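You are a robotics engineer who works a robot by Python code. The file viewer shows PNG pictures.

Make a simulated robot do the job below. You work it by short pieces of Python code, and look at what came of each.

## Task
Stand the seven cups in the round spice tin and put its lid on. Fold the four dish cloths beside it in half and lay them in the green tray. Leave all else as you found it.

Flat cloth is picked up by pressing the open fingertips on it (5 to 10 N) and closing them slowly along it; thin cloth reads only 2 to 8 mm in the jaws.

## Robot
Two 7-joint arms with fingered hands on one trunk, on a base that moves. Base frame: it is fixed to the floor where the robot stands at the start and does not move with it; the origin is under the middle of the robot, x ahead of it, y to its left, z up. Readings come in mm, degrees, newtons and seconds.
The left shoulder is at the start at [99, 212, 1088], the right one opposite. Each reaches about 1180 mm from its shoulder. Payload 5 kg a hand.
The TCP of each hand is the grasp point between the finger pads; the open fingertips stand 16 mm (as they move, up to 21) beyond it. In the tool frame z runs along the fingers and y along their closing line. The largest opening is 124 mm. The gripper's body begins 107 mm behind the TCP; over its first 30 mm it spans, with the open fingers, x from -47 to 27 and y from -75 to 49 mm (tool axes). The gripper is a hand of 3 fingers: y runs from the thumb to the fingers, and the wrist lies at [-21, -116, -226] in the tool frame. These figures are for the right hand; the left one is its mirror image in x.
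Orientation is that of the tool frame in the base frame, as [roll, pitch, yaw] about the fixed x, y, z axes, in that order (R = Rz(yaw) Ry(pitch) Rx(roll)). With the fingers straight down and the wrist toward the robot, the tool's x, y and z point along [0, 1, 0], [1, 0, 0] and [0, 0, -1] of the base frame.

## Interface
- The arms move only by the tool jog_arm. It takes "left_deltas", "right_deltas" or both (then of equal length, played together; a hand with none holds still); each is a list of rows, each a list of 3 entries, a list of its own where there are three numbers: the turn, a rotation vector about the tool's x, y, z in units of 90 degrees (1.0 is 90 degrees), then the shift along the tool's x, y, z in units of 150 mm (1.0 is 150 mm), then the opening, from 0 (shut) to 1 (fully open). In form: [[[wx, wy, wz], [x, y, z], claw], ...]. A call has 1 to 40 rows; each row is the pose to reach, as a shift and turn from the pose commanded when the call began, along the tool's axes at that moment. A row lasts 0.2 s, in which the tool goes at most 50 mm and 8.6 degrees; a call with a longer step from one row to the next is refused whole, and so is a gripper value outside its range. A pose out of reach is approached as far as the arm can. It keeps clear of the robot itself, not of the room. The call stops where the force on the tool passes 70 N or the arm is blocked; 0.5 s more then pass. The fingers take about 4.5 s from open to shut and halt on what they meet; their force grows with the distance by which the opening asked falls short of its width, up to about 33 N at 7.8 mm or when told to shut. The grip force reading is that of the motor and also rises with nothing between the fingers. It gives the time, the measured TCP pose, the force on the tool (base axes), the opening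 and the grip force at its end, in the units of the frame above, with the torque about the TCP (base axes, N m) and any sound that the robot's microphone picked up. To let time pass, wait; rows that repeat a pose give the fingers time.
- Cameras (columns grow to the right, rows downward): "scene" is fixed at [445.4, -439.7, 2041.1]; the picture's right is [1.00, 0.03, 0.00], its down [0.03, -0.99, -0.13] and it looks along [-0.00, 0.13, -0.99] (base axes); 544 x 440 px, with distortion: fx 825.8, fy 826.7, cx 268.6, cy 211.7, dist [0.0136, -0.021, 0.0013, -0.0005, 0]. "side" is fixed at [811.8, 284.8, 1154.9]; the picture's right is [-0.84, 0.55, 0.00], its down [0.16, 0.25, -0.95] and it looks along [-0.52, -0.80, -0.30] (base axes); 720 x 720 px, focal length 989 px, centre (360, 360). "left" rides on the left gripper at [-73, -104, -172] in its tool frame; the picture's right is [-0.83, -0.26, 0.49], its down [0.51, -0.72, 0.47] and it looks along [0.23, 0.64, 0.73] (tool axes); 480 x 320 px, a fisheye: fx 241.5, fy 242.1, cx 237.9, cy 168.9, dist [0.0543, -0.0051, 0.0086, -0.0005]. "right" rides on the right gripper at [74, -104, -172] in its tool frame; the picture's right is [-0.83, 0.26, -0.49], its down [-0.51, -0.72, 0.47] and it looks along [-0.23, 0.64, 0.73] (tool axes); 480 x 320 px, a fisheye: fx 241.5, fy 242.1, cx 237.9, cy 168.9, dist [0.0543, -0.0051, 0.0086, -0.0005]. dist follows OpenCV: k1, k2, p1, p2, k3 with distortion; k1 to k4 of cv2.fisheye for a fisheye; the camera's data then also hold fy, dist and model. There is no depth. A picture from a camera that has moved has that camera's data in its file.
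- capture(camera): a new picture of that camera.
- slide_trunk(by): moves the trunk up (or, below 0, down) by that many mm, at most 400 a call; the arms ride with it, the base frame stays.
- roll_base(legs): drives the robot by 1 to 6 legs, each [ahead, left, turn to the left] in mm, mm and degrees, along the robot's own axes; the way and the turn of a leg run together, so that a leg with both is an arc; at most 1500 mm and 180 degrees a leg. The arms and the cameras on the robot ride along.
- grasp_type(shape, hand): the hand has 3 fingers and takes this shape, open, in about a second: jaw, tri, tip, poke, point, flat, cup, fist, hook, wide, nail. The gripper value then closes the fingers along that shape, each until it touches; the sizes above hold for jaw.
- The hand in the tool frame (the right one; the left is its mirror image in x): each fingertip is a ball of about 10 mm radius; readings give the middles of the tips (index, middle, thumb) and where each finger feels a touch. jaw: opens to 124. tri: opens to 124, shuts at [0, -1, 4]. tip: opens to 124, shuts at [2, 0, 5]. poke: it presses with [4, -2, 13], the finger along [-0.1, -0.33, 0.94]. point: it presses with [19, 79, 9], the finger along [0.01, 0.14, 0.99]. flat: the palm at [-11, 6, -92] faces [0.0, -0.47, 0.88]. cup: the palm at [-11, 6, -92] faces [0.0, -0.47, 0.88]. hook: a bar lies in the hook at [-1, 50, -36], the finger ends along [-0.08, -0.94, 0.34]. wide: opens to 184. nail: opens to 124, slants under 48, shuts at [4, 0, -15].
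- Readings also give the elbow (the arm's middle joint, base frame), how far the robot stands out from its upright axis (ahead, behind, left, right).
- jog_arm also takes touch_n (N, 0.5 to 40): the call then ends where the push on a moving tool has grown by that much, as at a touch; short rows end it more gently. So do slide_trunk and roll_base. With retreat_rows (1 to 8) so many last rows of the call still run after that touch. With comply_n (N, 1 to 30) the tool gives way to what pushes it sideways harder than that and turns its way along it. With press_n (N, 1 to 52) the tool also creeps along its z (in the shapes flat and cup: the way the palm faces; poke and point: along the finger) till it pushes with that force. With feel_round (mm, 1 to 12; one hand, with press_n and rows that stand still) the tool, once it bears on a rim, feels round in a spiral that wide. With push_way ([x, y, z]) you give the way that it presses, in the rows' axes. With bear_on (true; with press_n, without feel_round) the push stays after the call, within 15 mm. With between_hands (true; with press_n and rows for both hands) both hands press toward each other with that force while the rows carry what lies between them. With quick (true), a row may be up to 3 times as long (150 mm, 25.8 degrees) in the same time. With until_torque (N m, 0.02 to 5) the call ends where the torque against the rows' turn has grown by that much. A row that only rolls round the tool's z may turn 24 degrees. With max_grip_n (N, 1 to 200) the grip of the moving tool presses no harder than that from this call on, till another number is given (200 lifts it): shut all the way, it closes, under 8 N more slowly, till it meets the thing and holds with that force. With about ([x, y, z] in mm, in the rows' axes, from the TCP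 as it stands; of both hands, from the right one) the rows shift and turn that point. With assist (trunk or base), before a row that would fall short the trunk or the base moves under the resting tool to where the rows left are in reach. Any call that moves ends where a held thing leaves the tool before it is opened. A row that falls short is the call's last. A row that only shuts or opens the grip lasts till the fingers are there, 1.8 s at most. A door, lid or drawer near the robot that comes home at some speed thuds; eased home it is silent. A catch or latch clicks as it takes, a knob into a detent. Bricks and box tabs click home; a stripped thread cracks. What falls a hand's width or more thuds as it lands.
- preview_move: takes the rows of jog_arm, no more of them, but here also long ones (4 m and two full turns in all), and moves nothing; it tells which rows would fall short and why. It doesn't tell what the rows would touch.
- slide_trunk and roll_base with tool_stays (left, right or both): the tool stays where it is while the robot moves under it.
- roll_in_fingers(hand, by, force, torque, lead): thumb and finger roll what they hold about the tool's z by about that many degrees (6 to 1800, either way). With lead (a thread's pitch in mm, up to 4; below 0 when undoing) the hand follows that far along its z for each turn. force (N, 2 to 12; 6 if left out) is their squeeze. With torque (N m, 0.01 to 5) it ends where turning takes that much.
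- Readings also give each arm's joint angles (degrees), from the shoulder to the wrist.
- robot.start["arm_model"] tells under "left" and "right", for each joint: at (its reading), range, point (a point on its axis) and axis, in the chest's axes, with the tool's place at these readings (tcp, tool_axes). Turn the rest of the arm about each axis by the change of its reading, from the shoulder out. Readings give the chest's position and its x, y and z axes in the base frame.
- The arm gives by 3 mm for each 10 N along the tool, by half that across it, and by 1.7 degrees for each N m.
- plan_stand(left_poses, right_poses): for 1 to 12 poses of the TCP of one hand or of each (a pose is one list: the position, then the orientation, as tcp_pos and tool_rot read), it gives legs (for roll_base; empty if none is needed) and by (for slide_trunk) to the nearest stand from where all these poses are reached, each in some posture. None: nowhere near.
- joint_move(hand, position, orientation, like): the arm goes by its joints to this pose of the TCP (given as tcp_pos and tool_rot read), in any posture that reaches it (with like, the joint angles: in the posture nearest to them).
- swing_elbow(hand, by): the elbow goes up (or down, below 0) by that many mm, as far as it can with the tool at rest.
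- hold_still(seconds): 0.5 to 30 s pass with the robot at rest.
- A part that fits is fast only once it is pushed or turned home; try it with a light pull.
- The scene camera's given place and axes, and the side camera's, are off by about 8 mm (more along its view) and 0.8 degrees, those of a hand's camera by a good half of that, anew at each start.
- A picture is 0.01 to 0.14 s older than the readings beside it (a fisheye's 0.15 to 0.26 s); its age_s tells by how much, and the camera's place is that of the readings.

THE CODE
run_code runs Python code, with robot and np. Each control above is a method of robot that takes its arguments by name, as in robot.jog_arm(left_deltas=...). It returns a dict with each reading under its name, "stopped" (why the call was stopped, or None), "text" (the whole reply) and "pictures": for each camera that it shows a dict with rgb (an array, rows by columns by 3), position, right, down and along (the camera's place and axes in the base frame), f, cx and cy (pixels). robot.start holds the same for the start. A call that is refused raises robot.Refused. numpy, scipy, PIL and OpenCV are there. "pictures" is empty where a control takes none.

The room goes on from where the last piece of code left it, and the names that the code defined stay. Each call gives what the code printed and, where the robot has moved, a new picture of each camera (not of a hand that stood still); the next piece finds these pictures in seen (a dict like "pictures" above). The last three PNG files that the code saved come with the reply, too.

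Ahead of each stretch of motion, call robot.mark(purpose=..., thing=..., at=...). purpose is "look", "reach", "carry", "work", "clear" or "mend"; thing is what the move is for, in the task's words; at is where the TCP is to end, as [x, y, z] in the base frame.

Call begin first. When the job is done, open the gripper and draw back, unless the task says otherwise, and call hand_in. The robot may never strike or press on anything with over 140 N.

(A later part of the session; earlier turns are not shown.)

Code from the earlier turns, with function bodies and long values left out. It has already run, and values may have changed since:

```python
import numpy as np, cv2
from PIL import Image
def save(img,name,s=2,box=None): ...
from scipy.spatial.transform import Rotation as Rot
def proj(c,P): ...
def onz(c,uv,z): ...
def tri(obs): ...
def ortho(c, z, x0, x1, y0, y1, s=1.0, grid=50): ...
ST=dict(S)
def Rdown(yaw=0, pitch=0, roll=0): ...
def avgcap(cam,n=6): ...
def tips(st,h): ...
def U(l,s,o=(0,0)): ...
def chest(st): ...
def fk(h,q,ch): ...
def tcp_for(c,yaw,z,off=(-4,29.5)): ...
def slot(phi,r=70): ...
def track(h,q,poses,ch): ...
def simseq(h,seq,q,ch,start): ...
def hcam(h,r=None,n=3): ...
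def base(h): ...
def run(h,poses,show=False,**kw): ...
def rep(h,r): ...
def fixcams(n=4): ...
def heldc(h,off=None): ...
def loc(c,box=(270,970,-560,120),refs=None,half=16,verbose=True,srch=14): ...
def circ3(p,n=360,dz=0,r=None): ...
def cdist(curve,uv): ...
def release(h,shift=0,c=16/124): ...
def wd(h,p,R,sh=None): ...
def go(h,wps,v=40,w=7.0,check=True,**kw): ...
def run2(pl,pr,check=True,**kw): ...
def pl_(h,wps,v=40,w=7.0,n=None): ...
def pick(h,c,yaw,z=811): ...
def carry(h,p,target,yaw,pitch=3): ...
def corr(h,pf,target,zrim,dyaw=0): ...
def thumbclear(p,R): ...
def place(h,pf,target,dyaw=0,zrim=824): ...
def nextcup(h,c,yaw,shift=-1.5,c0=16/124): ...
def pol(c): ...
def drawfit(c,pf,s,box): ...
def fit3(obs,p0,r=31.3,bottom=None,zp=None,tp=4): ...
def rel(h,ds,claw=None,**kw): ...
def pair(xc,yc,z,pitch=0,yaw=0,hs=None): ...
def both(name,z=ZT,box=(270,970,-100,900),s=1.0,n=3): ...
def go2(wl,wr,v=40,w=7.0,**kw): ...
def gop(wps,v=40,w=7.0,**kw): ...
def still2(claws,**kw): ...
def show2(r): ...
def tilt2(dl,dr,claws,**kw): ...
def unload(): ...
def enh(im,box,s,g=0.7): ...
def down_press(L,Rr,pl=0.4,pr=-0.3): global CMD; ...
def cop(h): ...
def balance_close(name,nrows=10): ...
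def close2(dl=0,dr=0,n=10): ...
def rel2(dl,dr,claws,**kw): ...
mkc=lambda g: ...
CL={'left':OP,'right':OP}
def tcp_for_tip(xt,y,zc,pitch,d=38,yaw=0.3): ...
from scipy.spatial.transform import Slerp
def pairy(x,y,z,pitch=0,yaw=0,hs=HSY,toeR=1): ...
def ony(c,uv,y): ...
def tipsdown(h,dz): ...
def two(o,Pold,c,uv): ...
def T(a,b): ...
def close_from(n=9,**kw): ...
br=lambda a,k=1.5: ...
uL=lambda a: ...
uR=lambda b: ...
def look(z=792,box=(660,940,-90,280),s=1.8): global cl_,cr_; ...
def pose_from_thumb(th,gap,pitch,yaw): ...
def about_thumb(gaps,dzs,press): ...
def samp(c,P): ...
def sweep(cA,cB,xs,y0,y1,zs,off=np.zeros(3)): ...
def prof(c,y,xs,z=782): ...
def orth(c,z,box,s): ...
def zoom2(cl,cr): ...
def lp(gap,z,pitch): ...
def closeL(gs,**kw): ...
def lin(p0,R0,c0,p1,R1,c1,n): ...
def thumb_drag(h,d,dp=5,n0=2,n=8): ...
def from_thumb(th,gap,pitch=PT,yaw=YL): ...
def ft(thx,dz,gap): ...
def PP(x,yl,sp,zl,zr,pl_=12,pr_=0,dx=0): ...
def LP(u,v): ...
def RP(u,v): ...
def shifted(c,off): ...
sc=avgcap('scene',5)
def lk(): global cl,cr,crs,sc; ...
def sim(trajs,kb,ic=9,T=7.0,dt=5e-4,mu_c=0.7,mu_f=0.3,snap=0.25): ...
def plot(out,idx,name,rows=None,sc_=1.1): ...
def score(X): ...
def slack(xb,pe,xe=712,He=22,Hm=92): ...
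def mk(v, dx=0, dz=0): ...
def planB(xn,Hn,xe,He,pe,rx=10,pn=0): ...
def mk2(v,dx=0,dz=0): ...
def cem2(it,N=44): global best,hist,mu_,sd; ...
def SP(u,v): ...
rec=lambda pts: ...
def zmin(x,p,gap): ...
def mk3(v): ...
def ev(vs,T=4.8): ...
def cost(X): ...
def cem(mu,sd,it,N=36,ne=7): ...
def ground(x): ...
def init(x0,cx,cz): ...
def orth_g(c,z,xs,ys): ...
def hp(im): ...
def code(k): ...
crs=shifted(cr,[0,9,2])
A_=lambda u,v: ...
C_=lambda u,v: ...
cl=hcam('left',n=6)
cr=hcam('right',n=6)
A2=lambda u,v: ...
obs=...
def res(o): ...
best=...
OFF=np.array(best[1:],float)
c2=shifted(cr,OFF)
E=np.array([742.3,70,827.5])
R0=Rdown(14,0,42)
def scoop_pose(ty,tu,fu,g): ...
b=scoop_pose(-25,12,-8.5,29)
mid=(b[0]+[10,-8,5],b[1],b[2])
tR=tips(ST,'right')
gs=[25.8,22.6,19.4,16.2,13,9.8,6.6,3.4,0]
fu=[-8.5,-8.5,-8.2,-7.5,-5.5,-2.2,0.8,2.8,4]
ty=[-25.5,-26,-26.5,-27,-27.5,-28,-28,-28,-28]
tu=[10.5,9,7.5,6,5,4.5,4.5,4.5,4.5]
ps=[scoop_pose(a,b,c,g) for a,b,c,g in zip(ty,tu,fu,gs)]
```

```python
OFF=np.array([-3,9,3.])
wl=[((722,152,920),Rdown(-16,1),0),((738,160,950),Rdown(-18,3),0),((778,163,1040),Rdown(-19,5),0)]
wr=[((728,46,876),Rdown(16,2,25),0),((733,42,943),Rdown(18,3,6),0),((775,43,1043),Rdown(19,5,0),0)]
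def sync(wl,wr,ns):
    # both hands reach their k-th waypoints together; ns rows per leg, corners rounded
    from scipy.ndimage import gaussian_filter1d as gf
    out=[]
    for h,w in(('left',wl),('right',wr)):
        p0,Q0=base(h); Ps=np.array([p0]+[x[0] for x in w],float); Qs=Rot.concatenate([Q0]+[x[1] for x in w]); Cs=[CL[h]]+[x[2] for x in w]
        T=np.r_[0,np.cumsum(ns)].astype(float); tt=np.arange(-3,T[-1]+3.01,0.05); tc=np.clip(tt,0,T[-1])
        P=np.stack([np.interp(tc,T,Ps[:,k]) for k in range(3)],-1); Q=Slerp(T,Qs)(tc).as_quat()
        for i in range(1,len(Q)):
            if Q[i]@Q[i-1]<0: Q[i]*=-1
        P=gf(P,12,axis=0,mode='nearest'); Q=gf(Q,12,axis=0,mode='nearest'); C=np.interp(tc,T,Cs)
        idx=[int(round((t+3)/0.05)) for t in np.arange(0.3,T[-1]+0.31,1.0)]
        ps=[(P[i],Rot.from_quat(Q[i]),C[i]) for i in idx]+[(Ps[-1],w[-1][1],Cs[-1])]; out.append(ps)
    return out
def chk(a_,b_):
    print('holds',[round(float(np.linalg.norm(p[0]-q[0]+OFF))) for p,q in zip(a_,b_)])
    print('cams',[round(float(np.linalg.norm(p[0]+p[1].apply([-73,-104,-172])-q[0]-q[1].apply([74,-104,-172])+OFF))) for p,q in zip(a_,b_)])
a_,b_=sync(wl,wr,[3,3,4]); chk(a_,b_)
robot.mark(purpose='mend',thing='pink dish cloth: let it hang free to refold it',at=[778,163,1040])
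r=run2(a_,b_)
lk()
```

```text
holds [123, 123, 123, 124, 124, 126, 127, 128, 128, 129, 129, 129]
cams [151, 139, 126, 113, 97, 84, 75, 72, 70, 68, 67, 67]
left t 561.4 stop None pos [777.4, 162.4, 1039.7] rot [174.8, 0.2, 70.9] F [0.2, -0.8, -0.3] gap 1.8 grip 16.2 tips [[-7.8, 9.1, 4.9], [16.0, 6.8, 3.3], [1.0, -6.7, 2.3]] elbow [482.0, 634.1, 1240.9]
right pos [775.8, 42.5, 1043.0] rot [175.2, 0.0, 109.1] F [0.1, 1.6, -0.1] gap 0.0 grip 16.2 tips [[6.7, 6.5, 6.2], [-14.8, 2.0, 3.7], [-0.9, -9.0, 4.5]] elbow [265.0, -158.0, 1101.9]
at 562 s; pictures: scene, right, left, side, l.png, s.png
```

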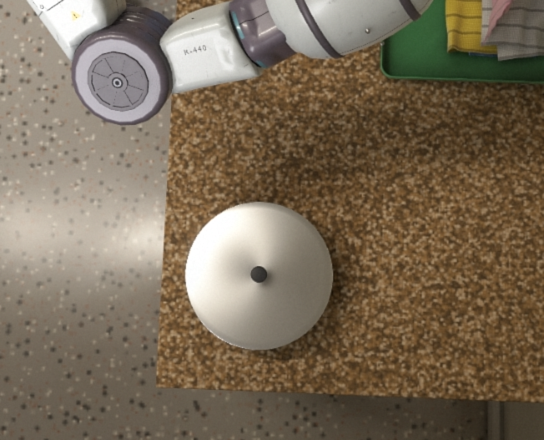

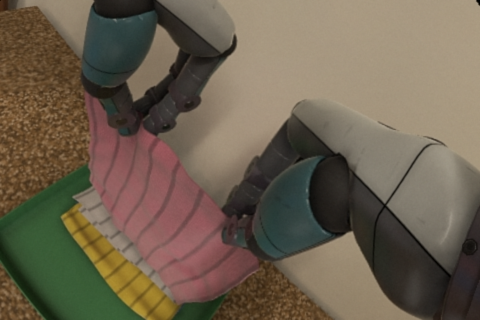

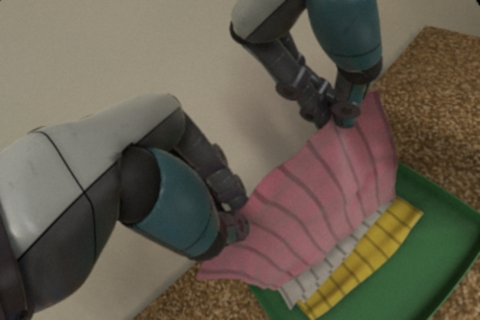

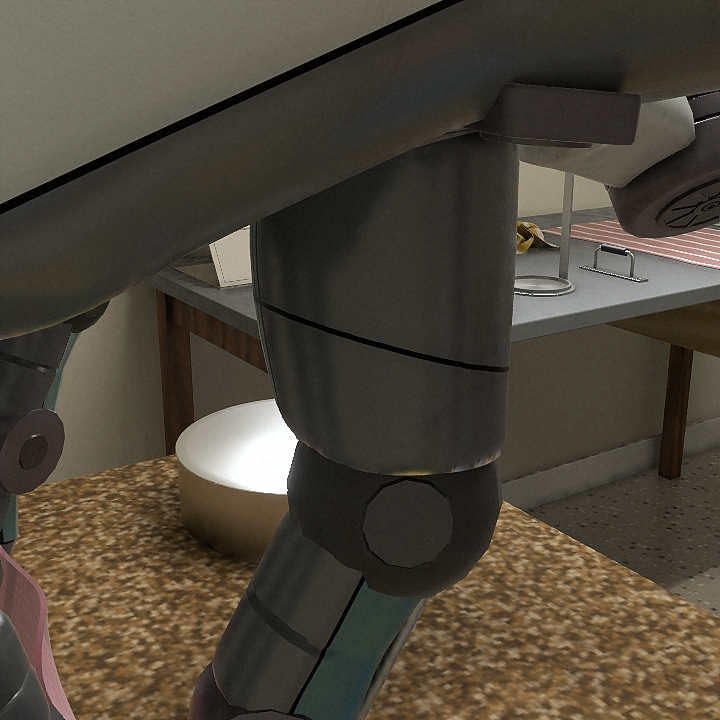

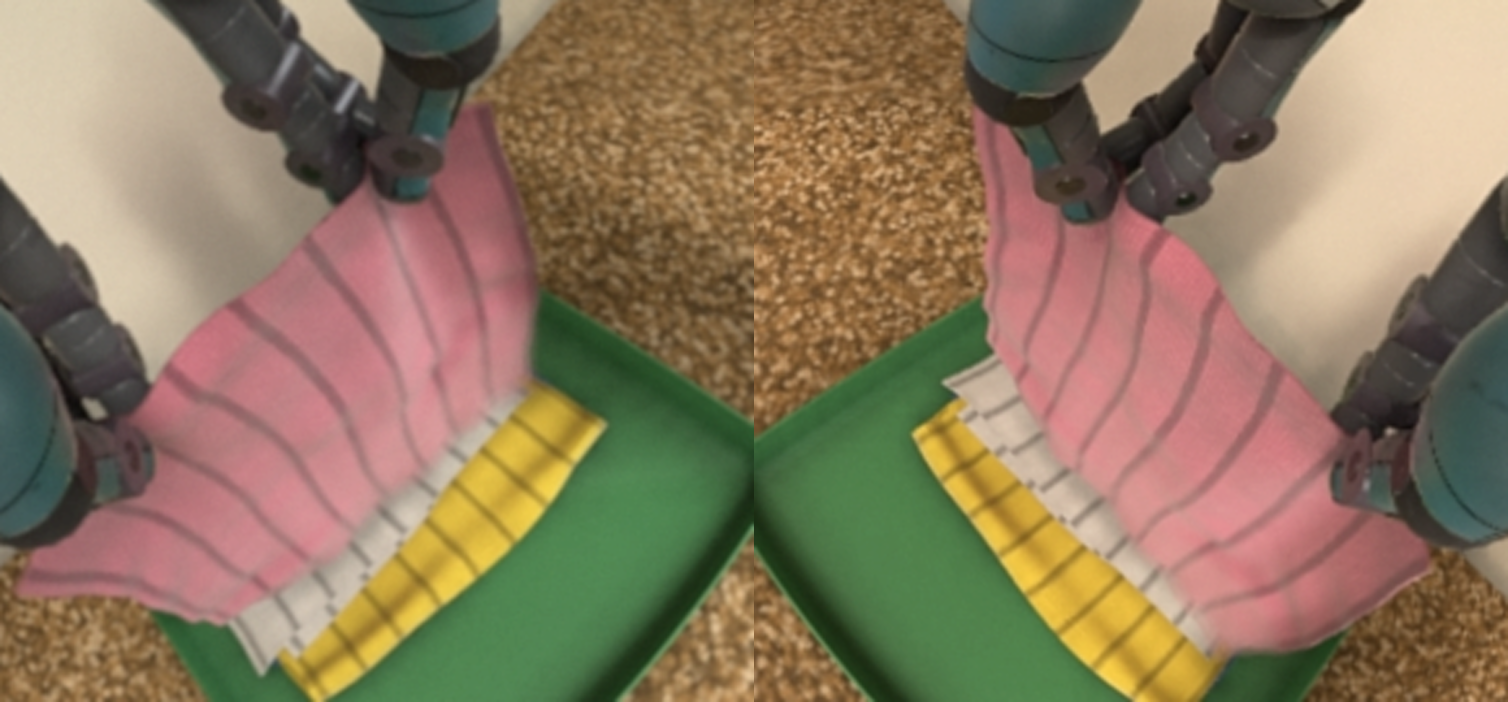

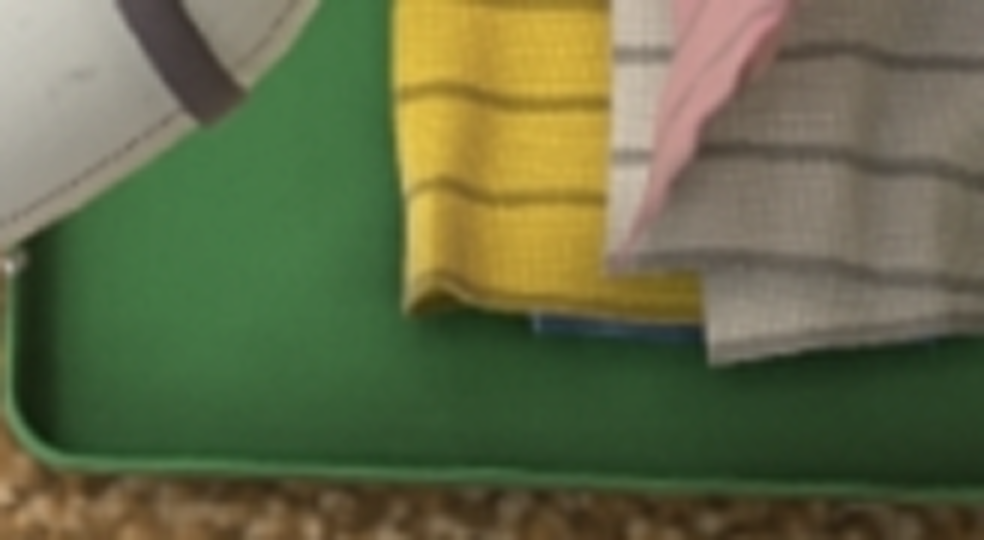

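```python
def pair_(x,z,pt,toe=19,yl=164,dy=124): return ((x,yl,z),Rdown(-toe,pt),0),((x-3,yl-dy,z+3),Rdown(toe,pt),0)
W=[pair_(808,1046,6),pair_(806,1030,6),pair_(778,1010,5),pair_(740,982,4),pair_(700,948,2),pair_(668,914,0)]
a_,b_=sync([w[0] for w in W],[w[1] for w in W],[2,2,2,2,2,2]); chk(a_,b_)
robot.mark(purpose='carry',thing='pink dish cloth: lay its lower half in the green tray',at=[668,164,914])
r=run2(a_,b_)
lk()
```

```text
holds [130, 132, 133, 133, 133, 133, 133, 133, 133, 133, 133, 133, 133, 133]
cams [68, 71, 73, 73, 73, 72, 71, 70, 69, 67, 65, 63, 62, 62]
left t 565.6 stop None pos [668.0, 162.7, 913.7] rot [179.5, 0.2, 71.2] F [0.1, -3.5, 0.1] gap 1.8 grip 16.4 tips [[-7.8, 9.1, 4.9], [15.7, 7.7, 2.6], [1.0, -6.7, 2.3]] elbow [459.9, 651.0, 1170.0]
right pos [665.6, 40.2, 917.0] rot [-179.9, 0.0, 109.1] F [0.3, 4.0, -0.1] gap 0.0 grip 16.3 tips [[6.5, 6.8, 5.8], [-14.8, 2.0, 3.7], [-0.9, -9.0, 4.5]] elbow [164.0, -195.9, 1075.1]
at 566 s; pictures: scene, right, left, side, l.png, s.png
```

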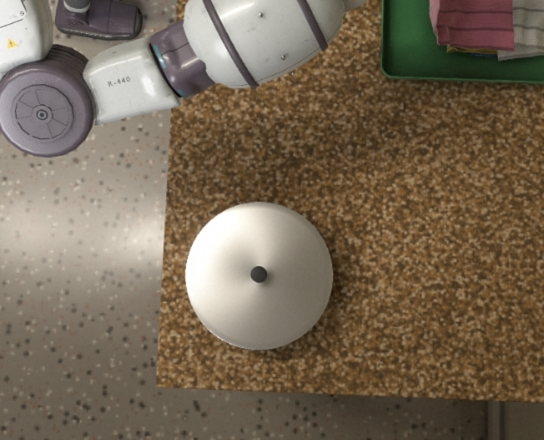

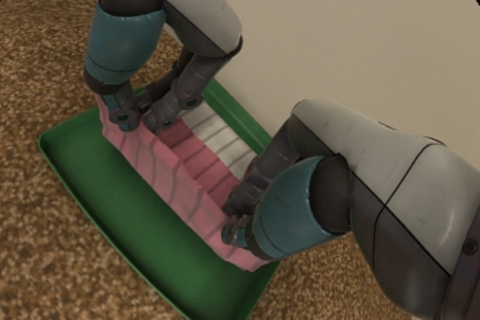

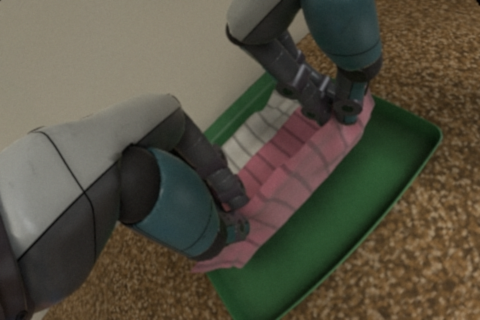

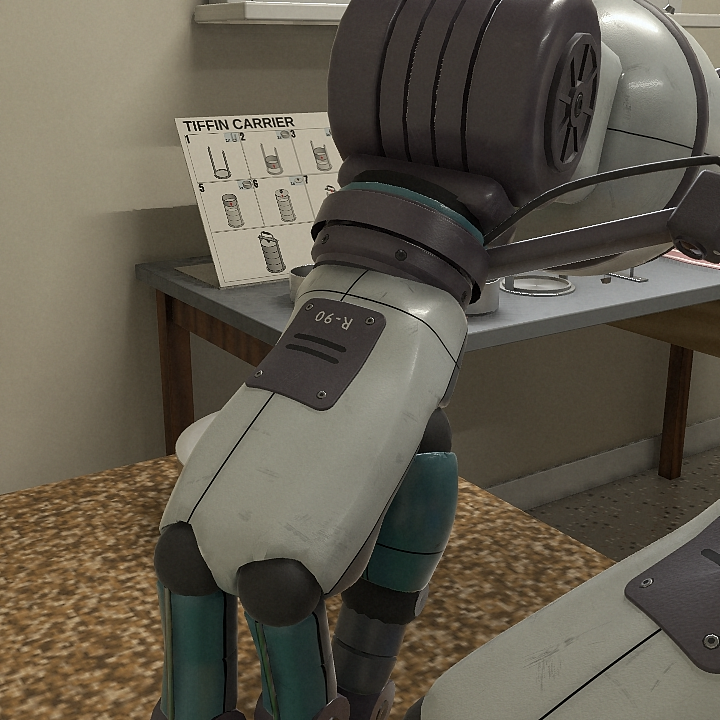

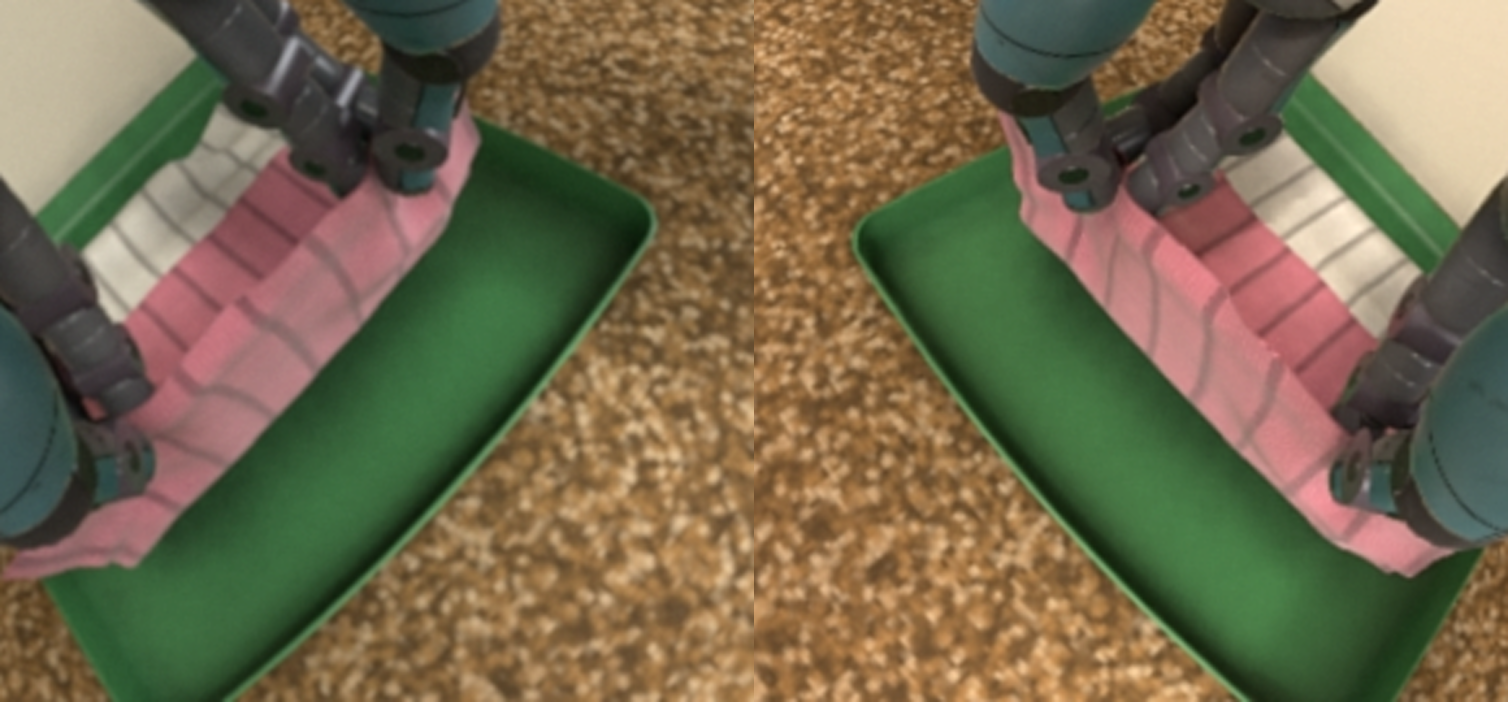

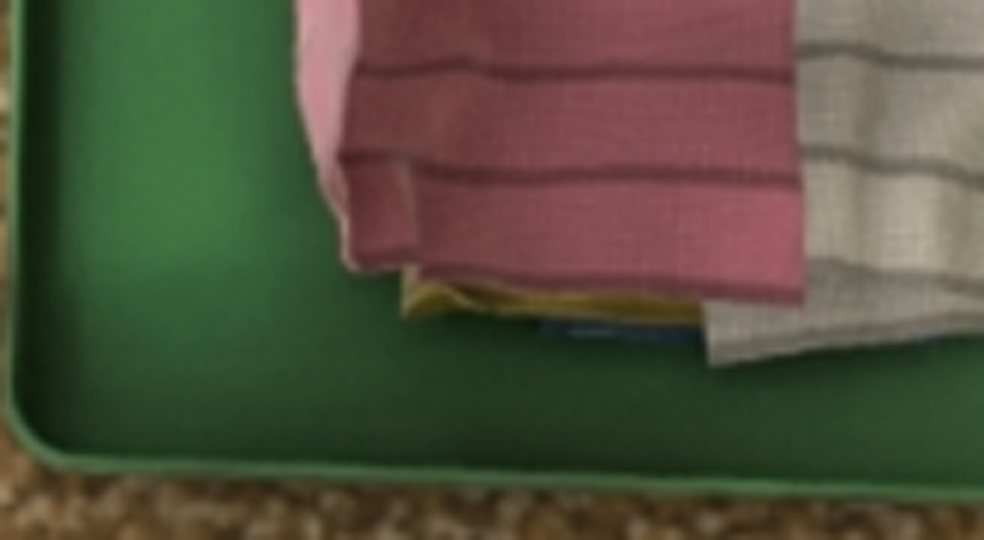

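```python
for uv in [(146,298),(172,272),(208,238),(242,200),(275,163)]: print('L',uv,np.round(onz(cl,LP(*uv),793),1))
for uv in [(1253,213),(1282,243),(1318,278),(1358,318)]: print('R',uv,np.round(onz(crs,RP(*uv),793),1))
print('scene corner',onz(sc,SP(803,303),793),'foot',onz(sc,SP(348,268),795),'white top corner (cl 758,-20)',onz(sc,SP(610,268),790))
print('foot L',[np.round(onz(cl,LP(*uv),790),1) for uv in [(135,565),(222,473),(315,378),(410,268)]])
```

```text
L (146, 298) [808.3 121.6 793. ]
L (172, 272) [808.1  99.1 793. ]
L (208, 238) [806.5  68.6 793. ]
L (242, 200) [808.4  36.1 793. ]
L (275, 163) [810.4   3.3 793. ]
R (1253, 213) [804.1 155.1 793. ]
R (1282, 243) [804.3 128.7 793. ]
R (1318, 278) [805.8  97.6 793. ]
R (1358, 318) [806.8  62.7 793. ]
scene corner [815.2  -8.8 793. ] foot [696.3  -3.8 795. ] white top corner (cl 758,-20) [765.7   0.1 790. ]
foot L [array([687. , 223.8, 790. ]), array([690.8, 158.7, 790. ]), array([690.9,  91.8, 790. ]), array([693.3,  15. , 790. ])]
at 566 s; pictures: none, as the robot has not moved
```

```python
P_=lambda x,z,pt=0: pair_(x,z,pt,yl=161.5,dy=120.5)
W=[P_(682,906),P_(718,900),P_(752,881),P_(776,853)]
a_,b_=sync([w[0] for w in W],[w[1] for w in W],[1,2,2,2]); chk(a_,b_)
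robot.mark(purpose='work',thing='pink dish cloth: fold the upper half onto the lower',at=[790,161,817])
r=run2(a_,b_)
lk()
```

```text
holds [132, 130, 130, 130, 129, 129, 129, 129, 130]
cams [60, 59, 58, 58, 58, 58, 58, 58, 58]
left t 567.9 stop None pos [775.7, 161.0, 852.9] rot [179.9, 0.2, 71.1] F [0.0, -1.1, 0.1] gap 1.8 grip 15.7 tips [[-7.8, 9.1, 4.9], [15.7, 7.7, 2.6], [1.0, -6.7, 2.3]] elbow [458.9, 598.9, 1157.8]
right pos [772.4, 41.7, 855.9] rot [-179.8, -0.2, 109.1] F [0.2, 1.7, 0.0] gap 0.0 grip 16.2 tips [[6.5, 6.8, 5.8], [-14.8, 2.0, 3.7], [-0.9, -9.0, 4.5]] elbow [244.0, -130.0, 1047.0]
at 568 s; pictures: scene, right, left, side, l.png, s.png
```

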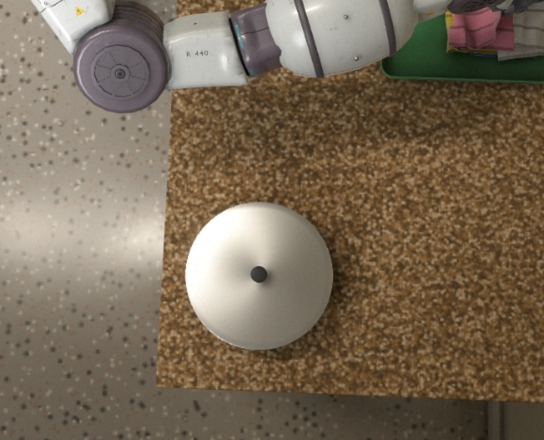

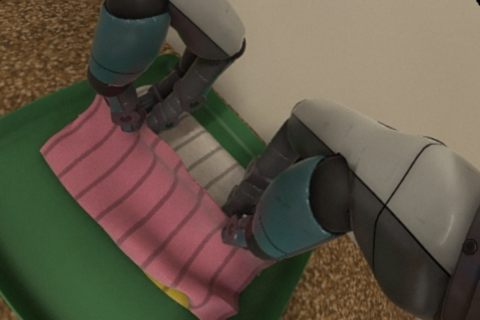

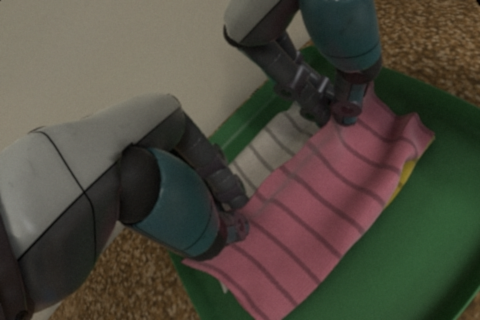

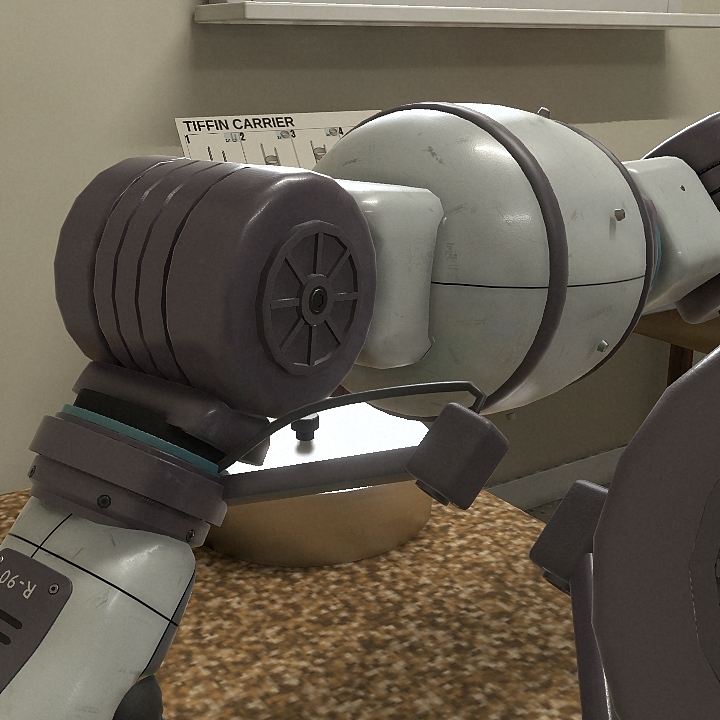

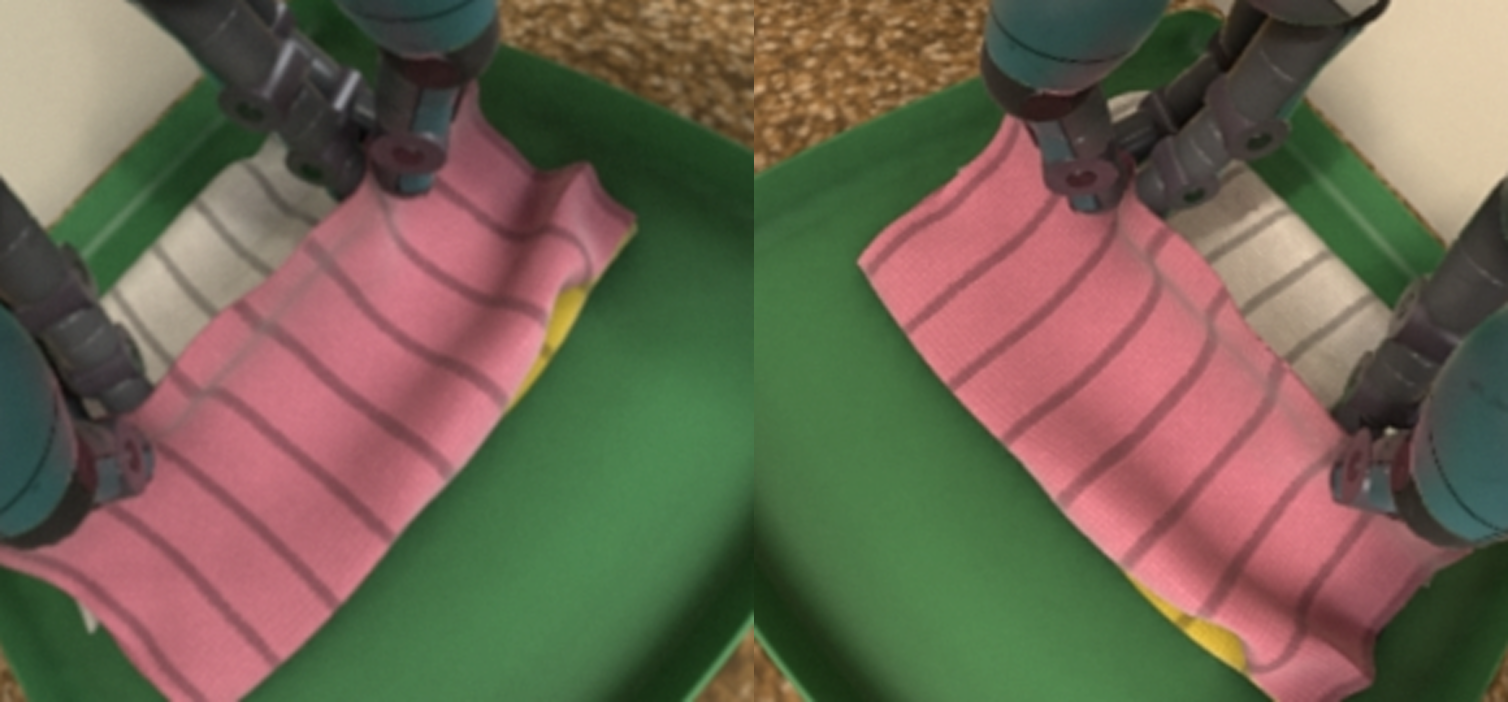

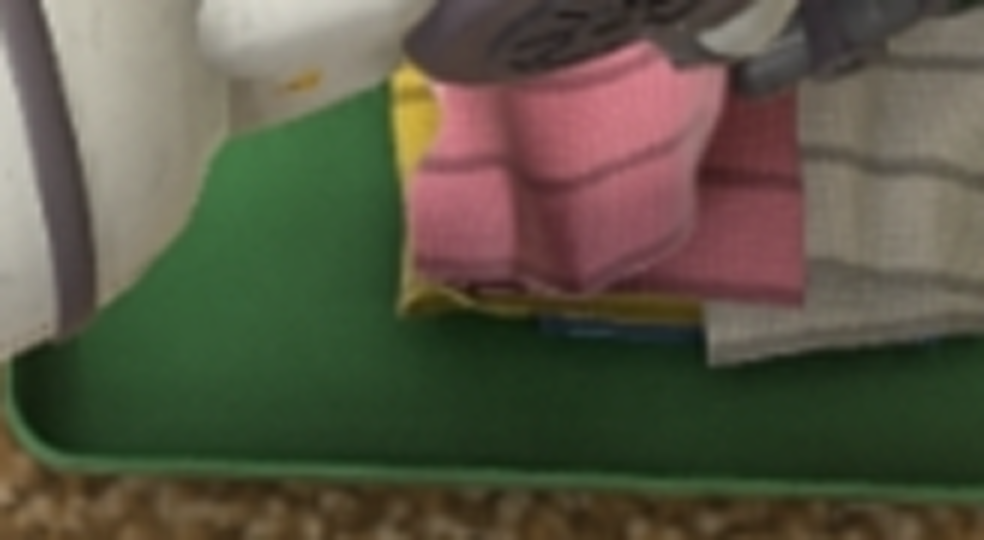

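```python
crs=shifted(cr,[-2,9,2])
for k,(a,b) in {'s8':((276,666),(908,330)),'s7':((336,609),(953,389)),'s6':((392,542),(1005,444)),'s5':((453,476),(1060,503)),'s4':((507,408),(1127,570)),'s3':((545,318),(1207,617)),'bump s1':((586,163),(1373,680)),'valley s1':((540,172),(1376,632))}.items():
    P,e=tri([(cl,LP(*a)),(crs,RP(*b))]); print(k,np.round(P,1),e,np.round(onz(cl,LP(*a),795)[:2],1))
print('tip s1',onz(cl,LP(637,222),795))
sc=avgcap('scene',8); save(br(sc['rgb'],1.5),'s.png',14,(435,5,525,65))
cl=hcam('left',n=6); save(br(cl['rgb'],2.0),'a.png',10,(340,70,450,220))
cr=hcam('right',n=6); save(br(cr['rgb'],1.9),'c.png',9,(130,230,280,320))
```

```text
s8 [701.3 186.4 774.1] [[-0.4, -0.5], [-0.5, 0.4]] [697.  181.3]
s7 [701.9 155.3 773.3] [[-0.3, -0.3], [-0.3, 0.2]] [697.7 152.8]
s6 [703.1 123.3 781.9] [[0.0, 0.0], [0.0, -0.0]] [700.6 123.5]
s5 [702.   92.4 791.2] [[-0.3, -0.3], [-0.3, 0.3]] [700.8  93. ]
s4 [704.6  58.9 782.9] [[-0.1, -0.1], [-0.1, 0.1]] [702.1  62.5]
s3 [710.   28.5 799.8] [[0.6, 0.4], [0.5, -0.6]] [711.8  26.3]
bump s1 [729.2 -30.3 812.8] [[0.5, 0.3], [0.4, -0.5]] [736.1 -44.1]
valley s1 [748.8 -26.5 799. ] [[-0.2, -0.2], [-0.2, 0.2]] [750.1 -29.3]
tip s1 [704.6 -30.  795. ]
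at 568 s; pictures: s.png, a.png, c.png
```

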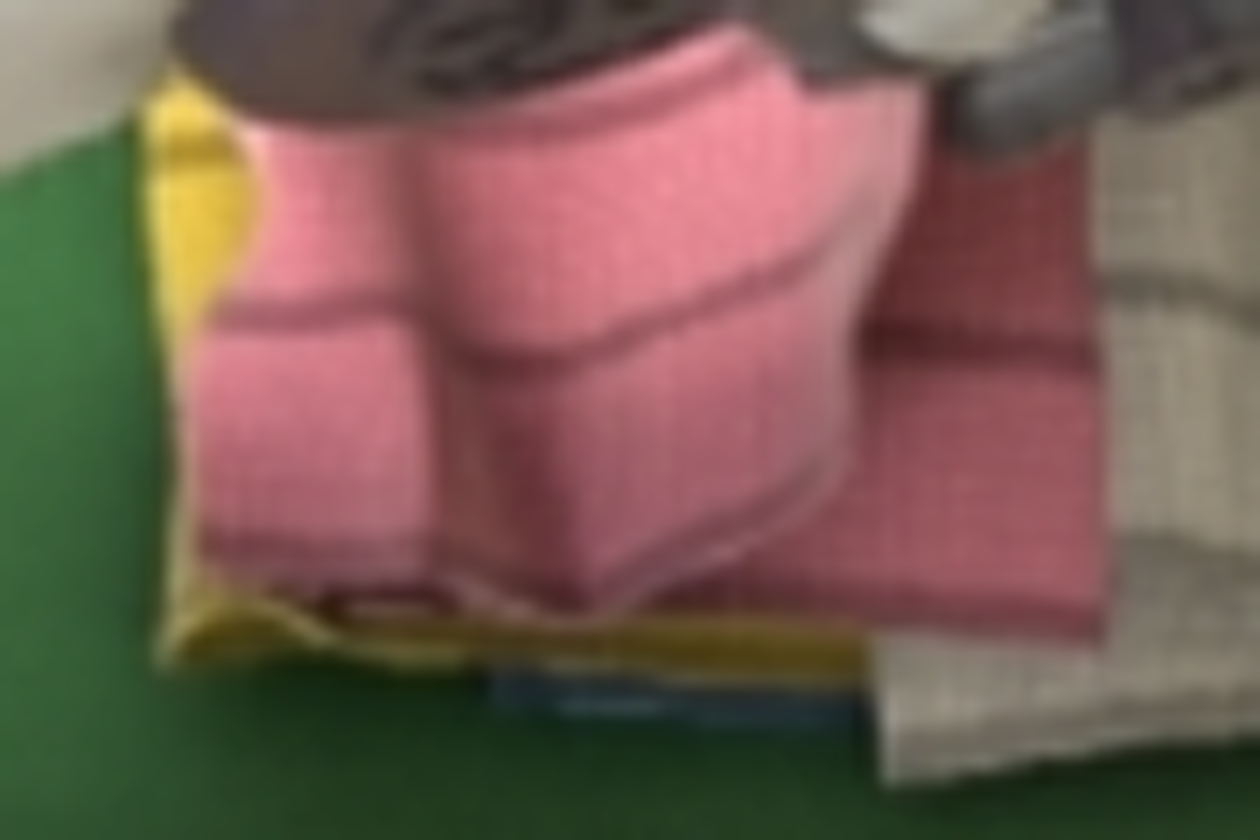

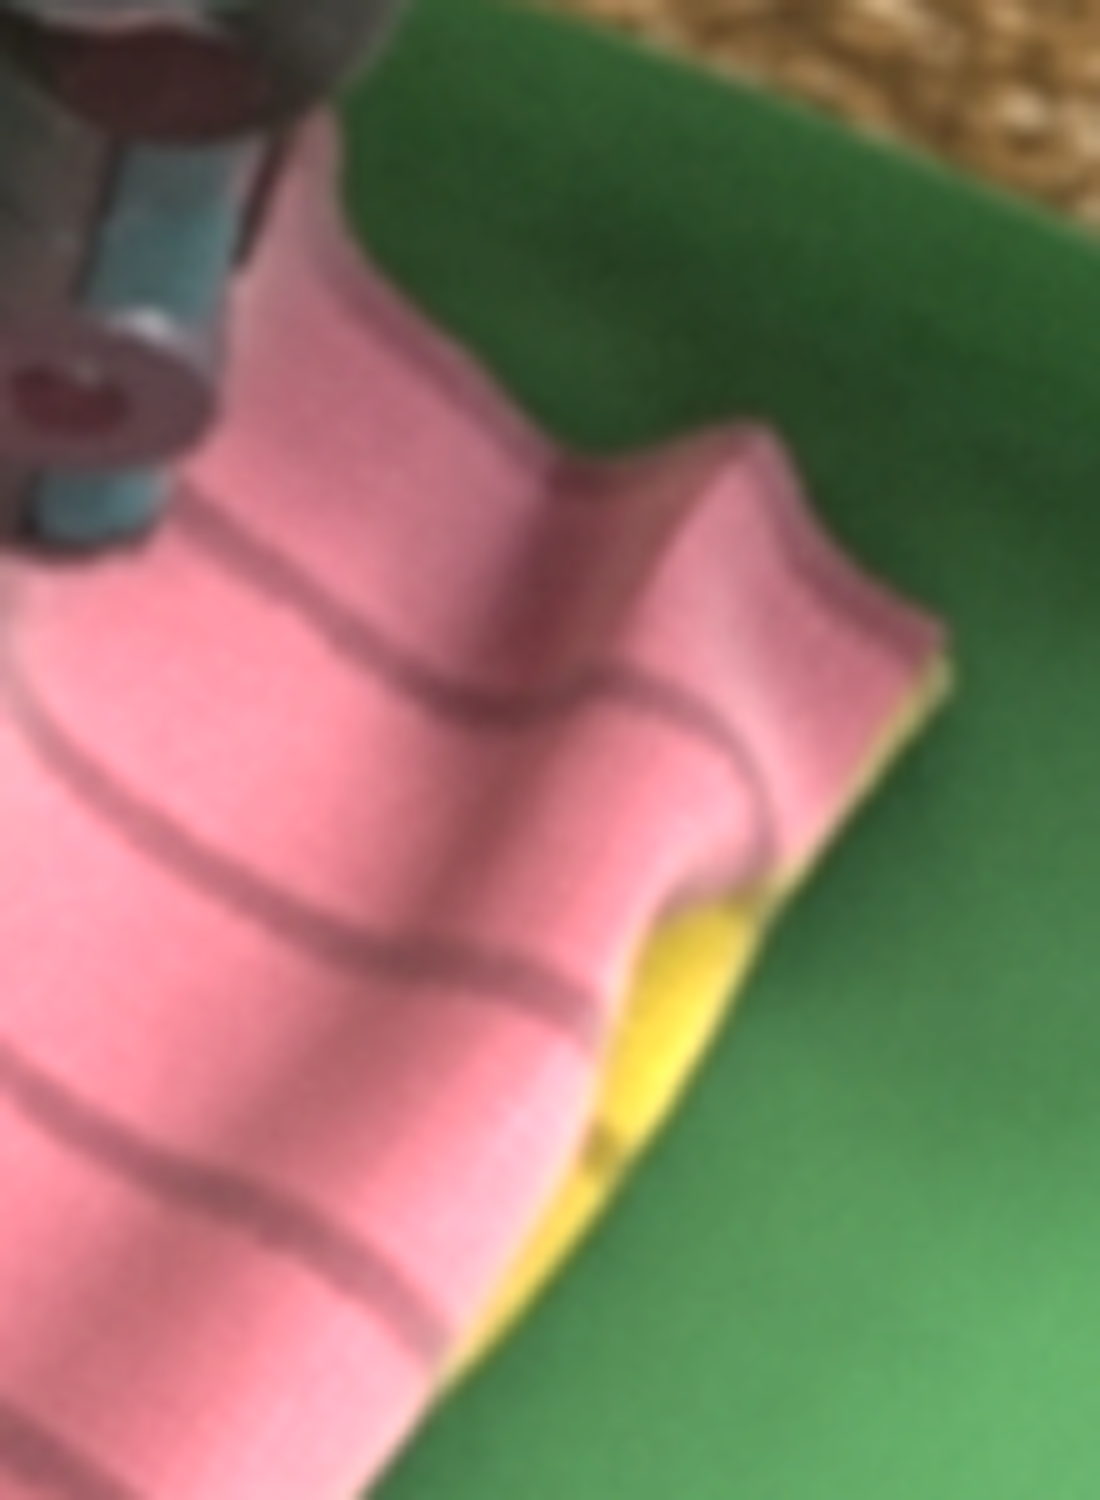

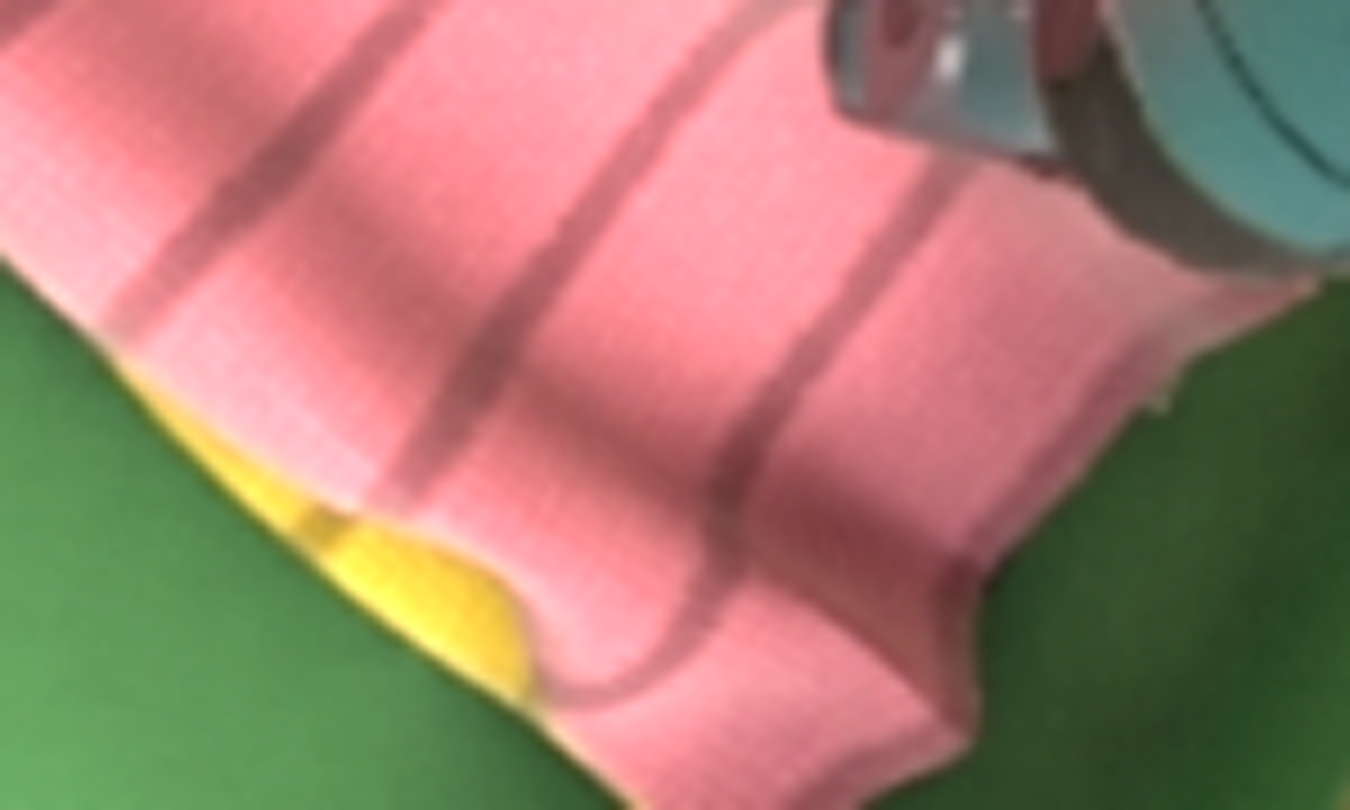

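```python
W=[P_(777,836),P_(776,820)]
a_,b_=sync([w[0] for w in W],[w[1] for w in W],[2,2])
r=run2(a_,b_)
lk(); crs=shifted(cr,[-2,9,2])
Image.fromarray(np.concatenate([ortho(cl,795,640,880,-60,270,2.3,50),ortho(crs,795,640,880,-60,270,2.3,50)],1)).save('b.png')
```

```text
left t 569.7 stop None pos [776.3, 160.5, 820.6] rot [179.8, 0.2, 71.1] F [0.3, -1.5, 0.3] gap 1.8 grip 15.7 tips [[-7.8, 9.1, 4.9], [15.7, 7.7, 2.6], [1.0, -6.7, 2.3]] elbow [452.0, 590.8, 1139.9]
right pos [772.7, 41.3, 823.4] rot [-179.9, -0.2, 109.1] F [0.0, 2.0, 0.5] gap 0.0 grip 15.5 tips [[6.5, 6.8, 5.8], [-14.8, 2.0, 3.7], [-0.9, -9.0, 4.5]] elbow [241.2, -121.9, 1036.8]
at 570 s; pictures: scene, right, left, side, l.png, s.png, b.png
```

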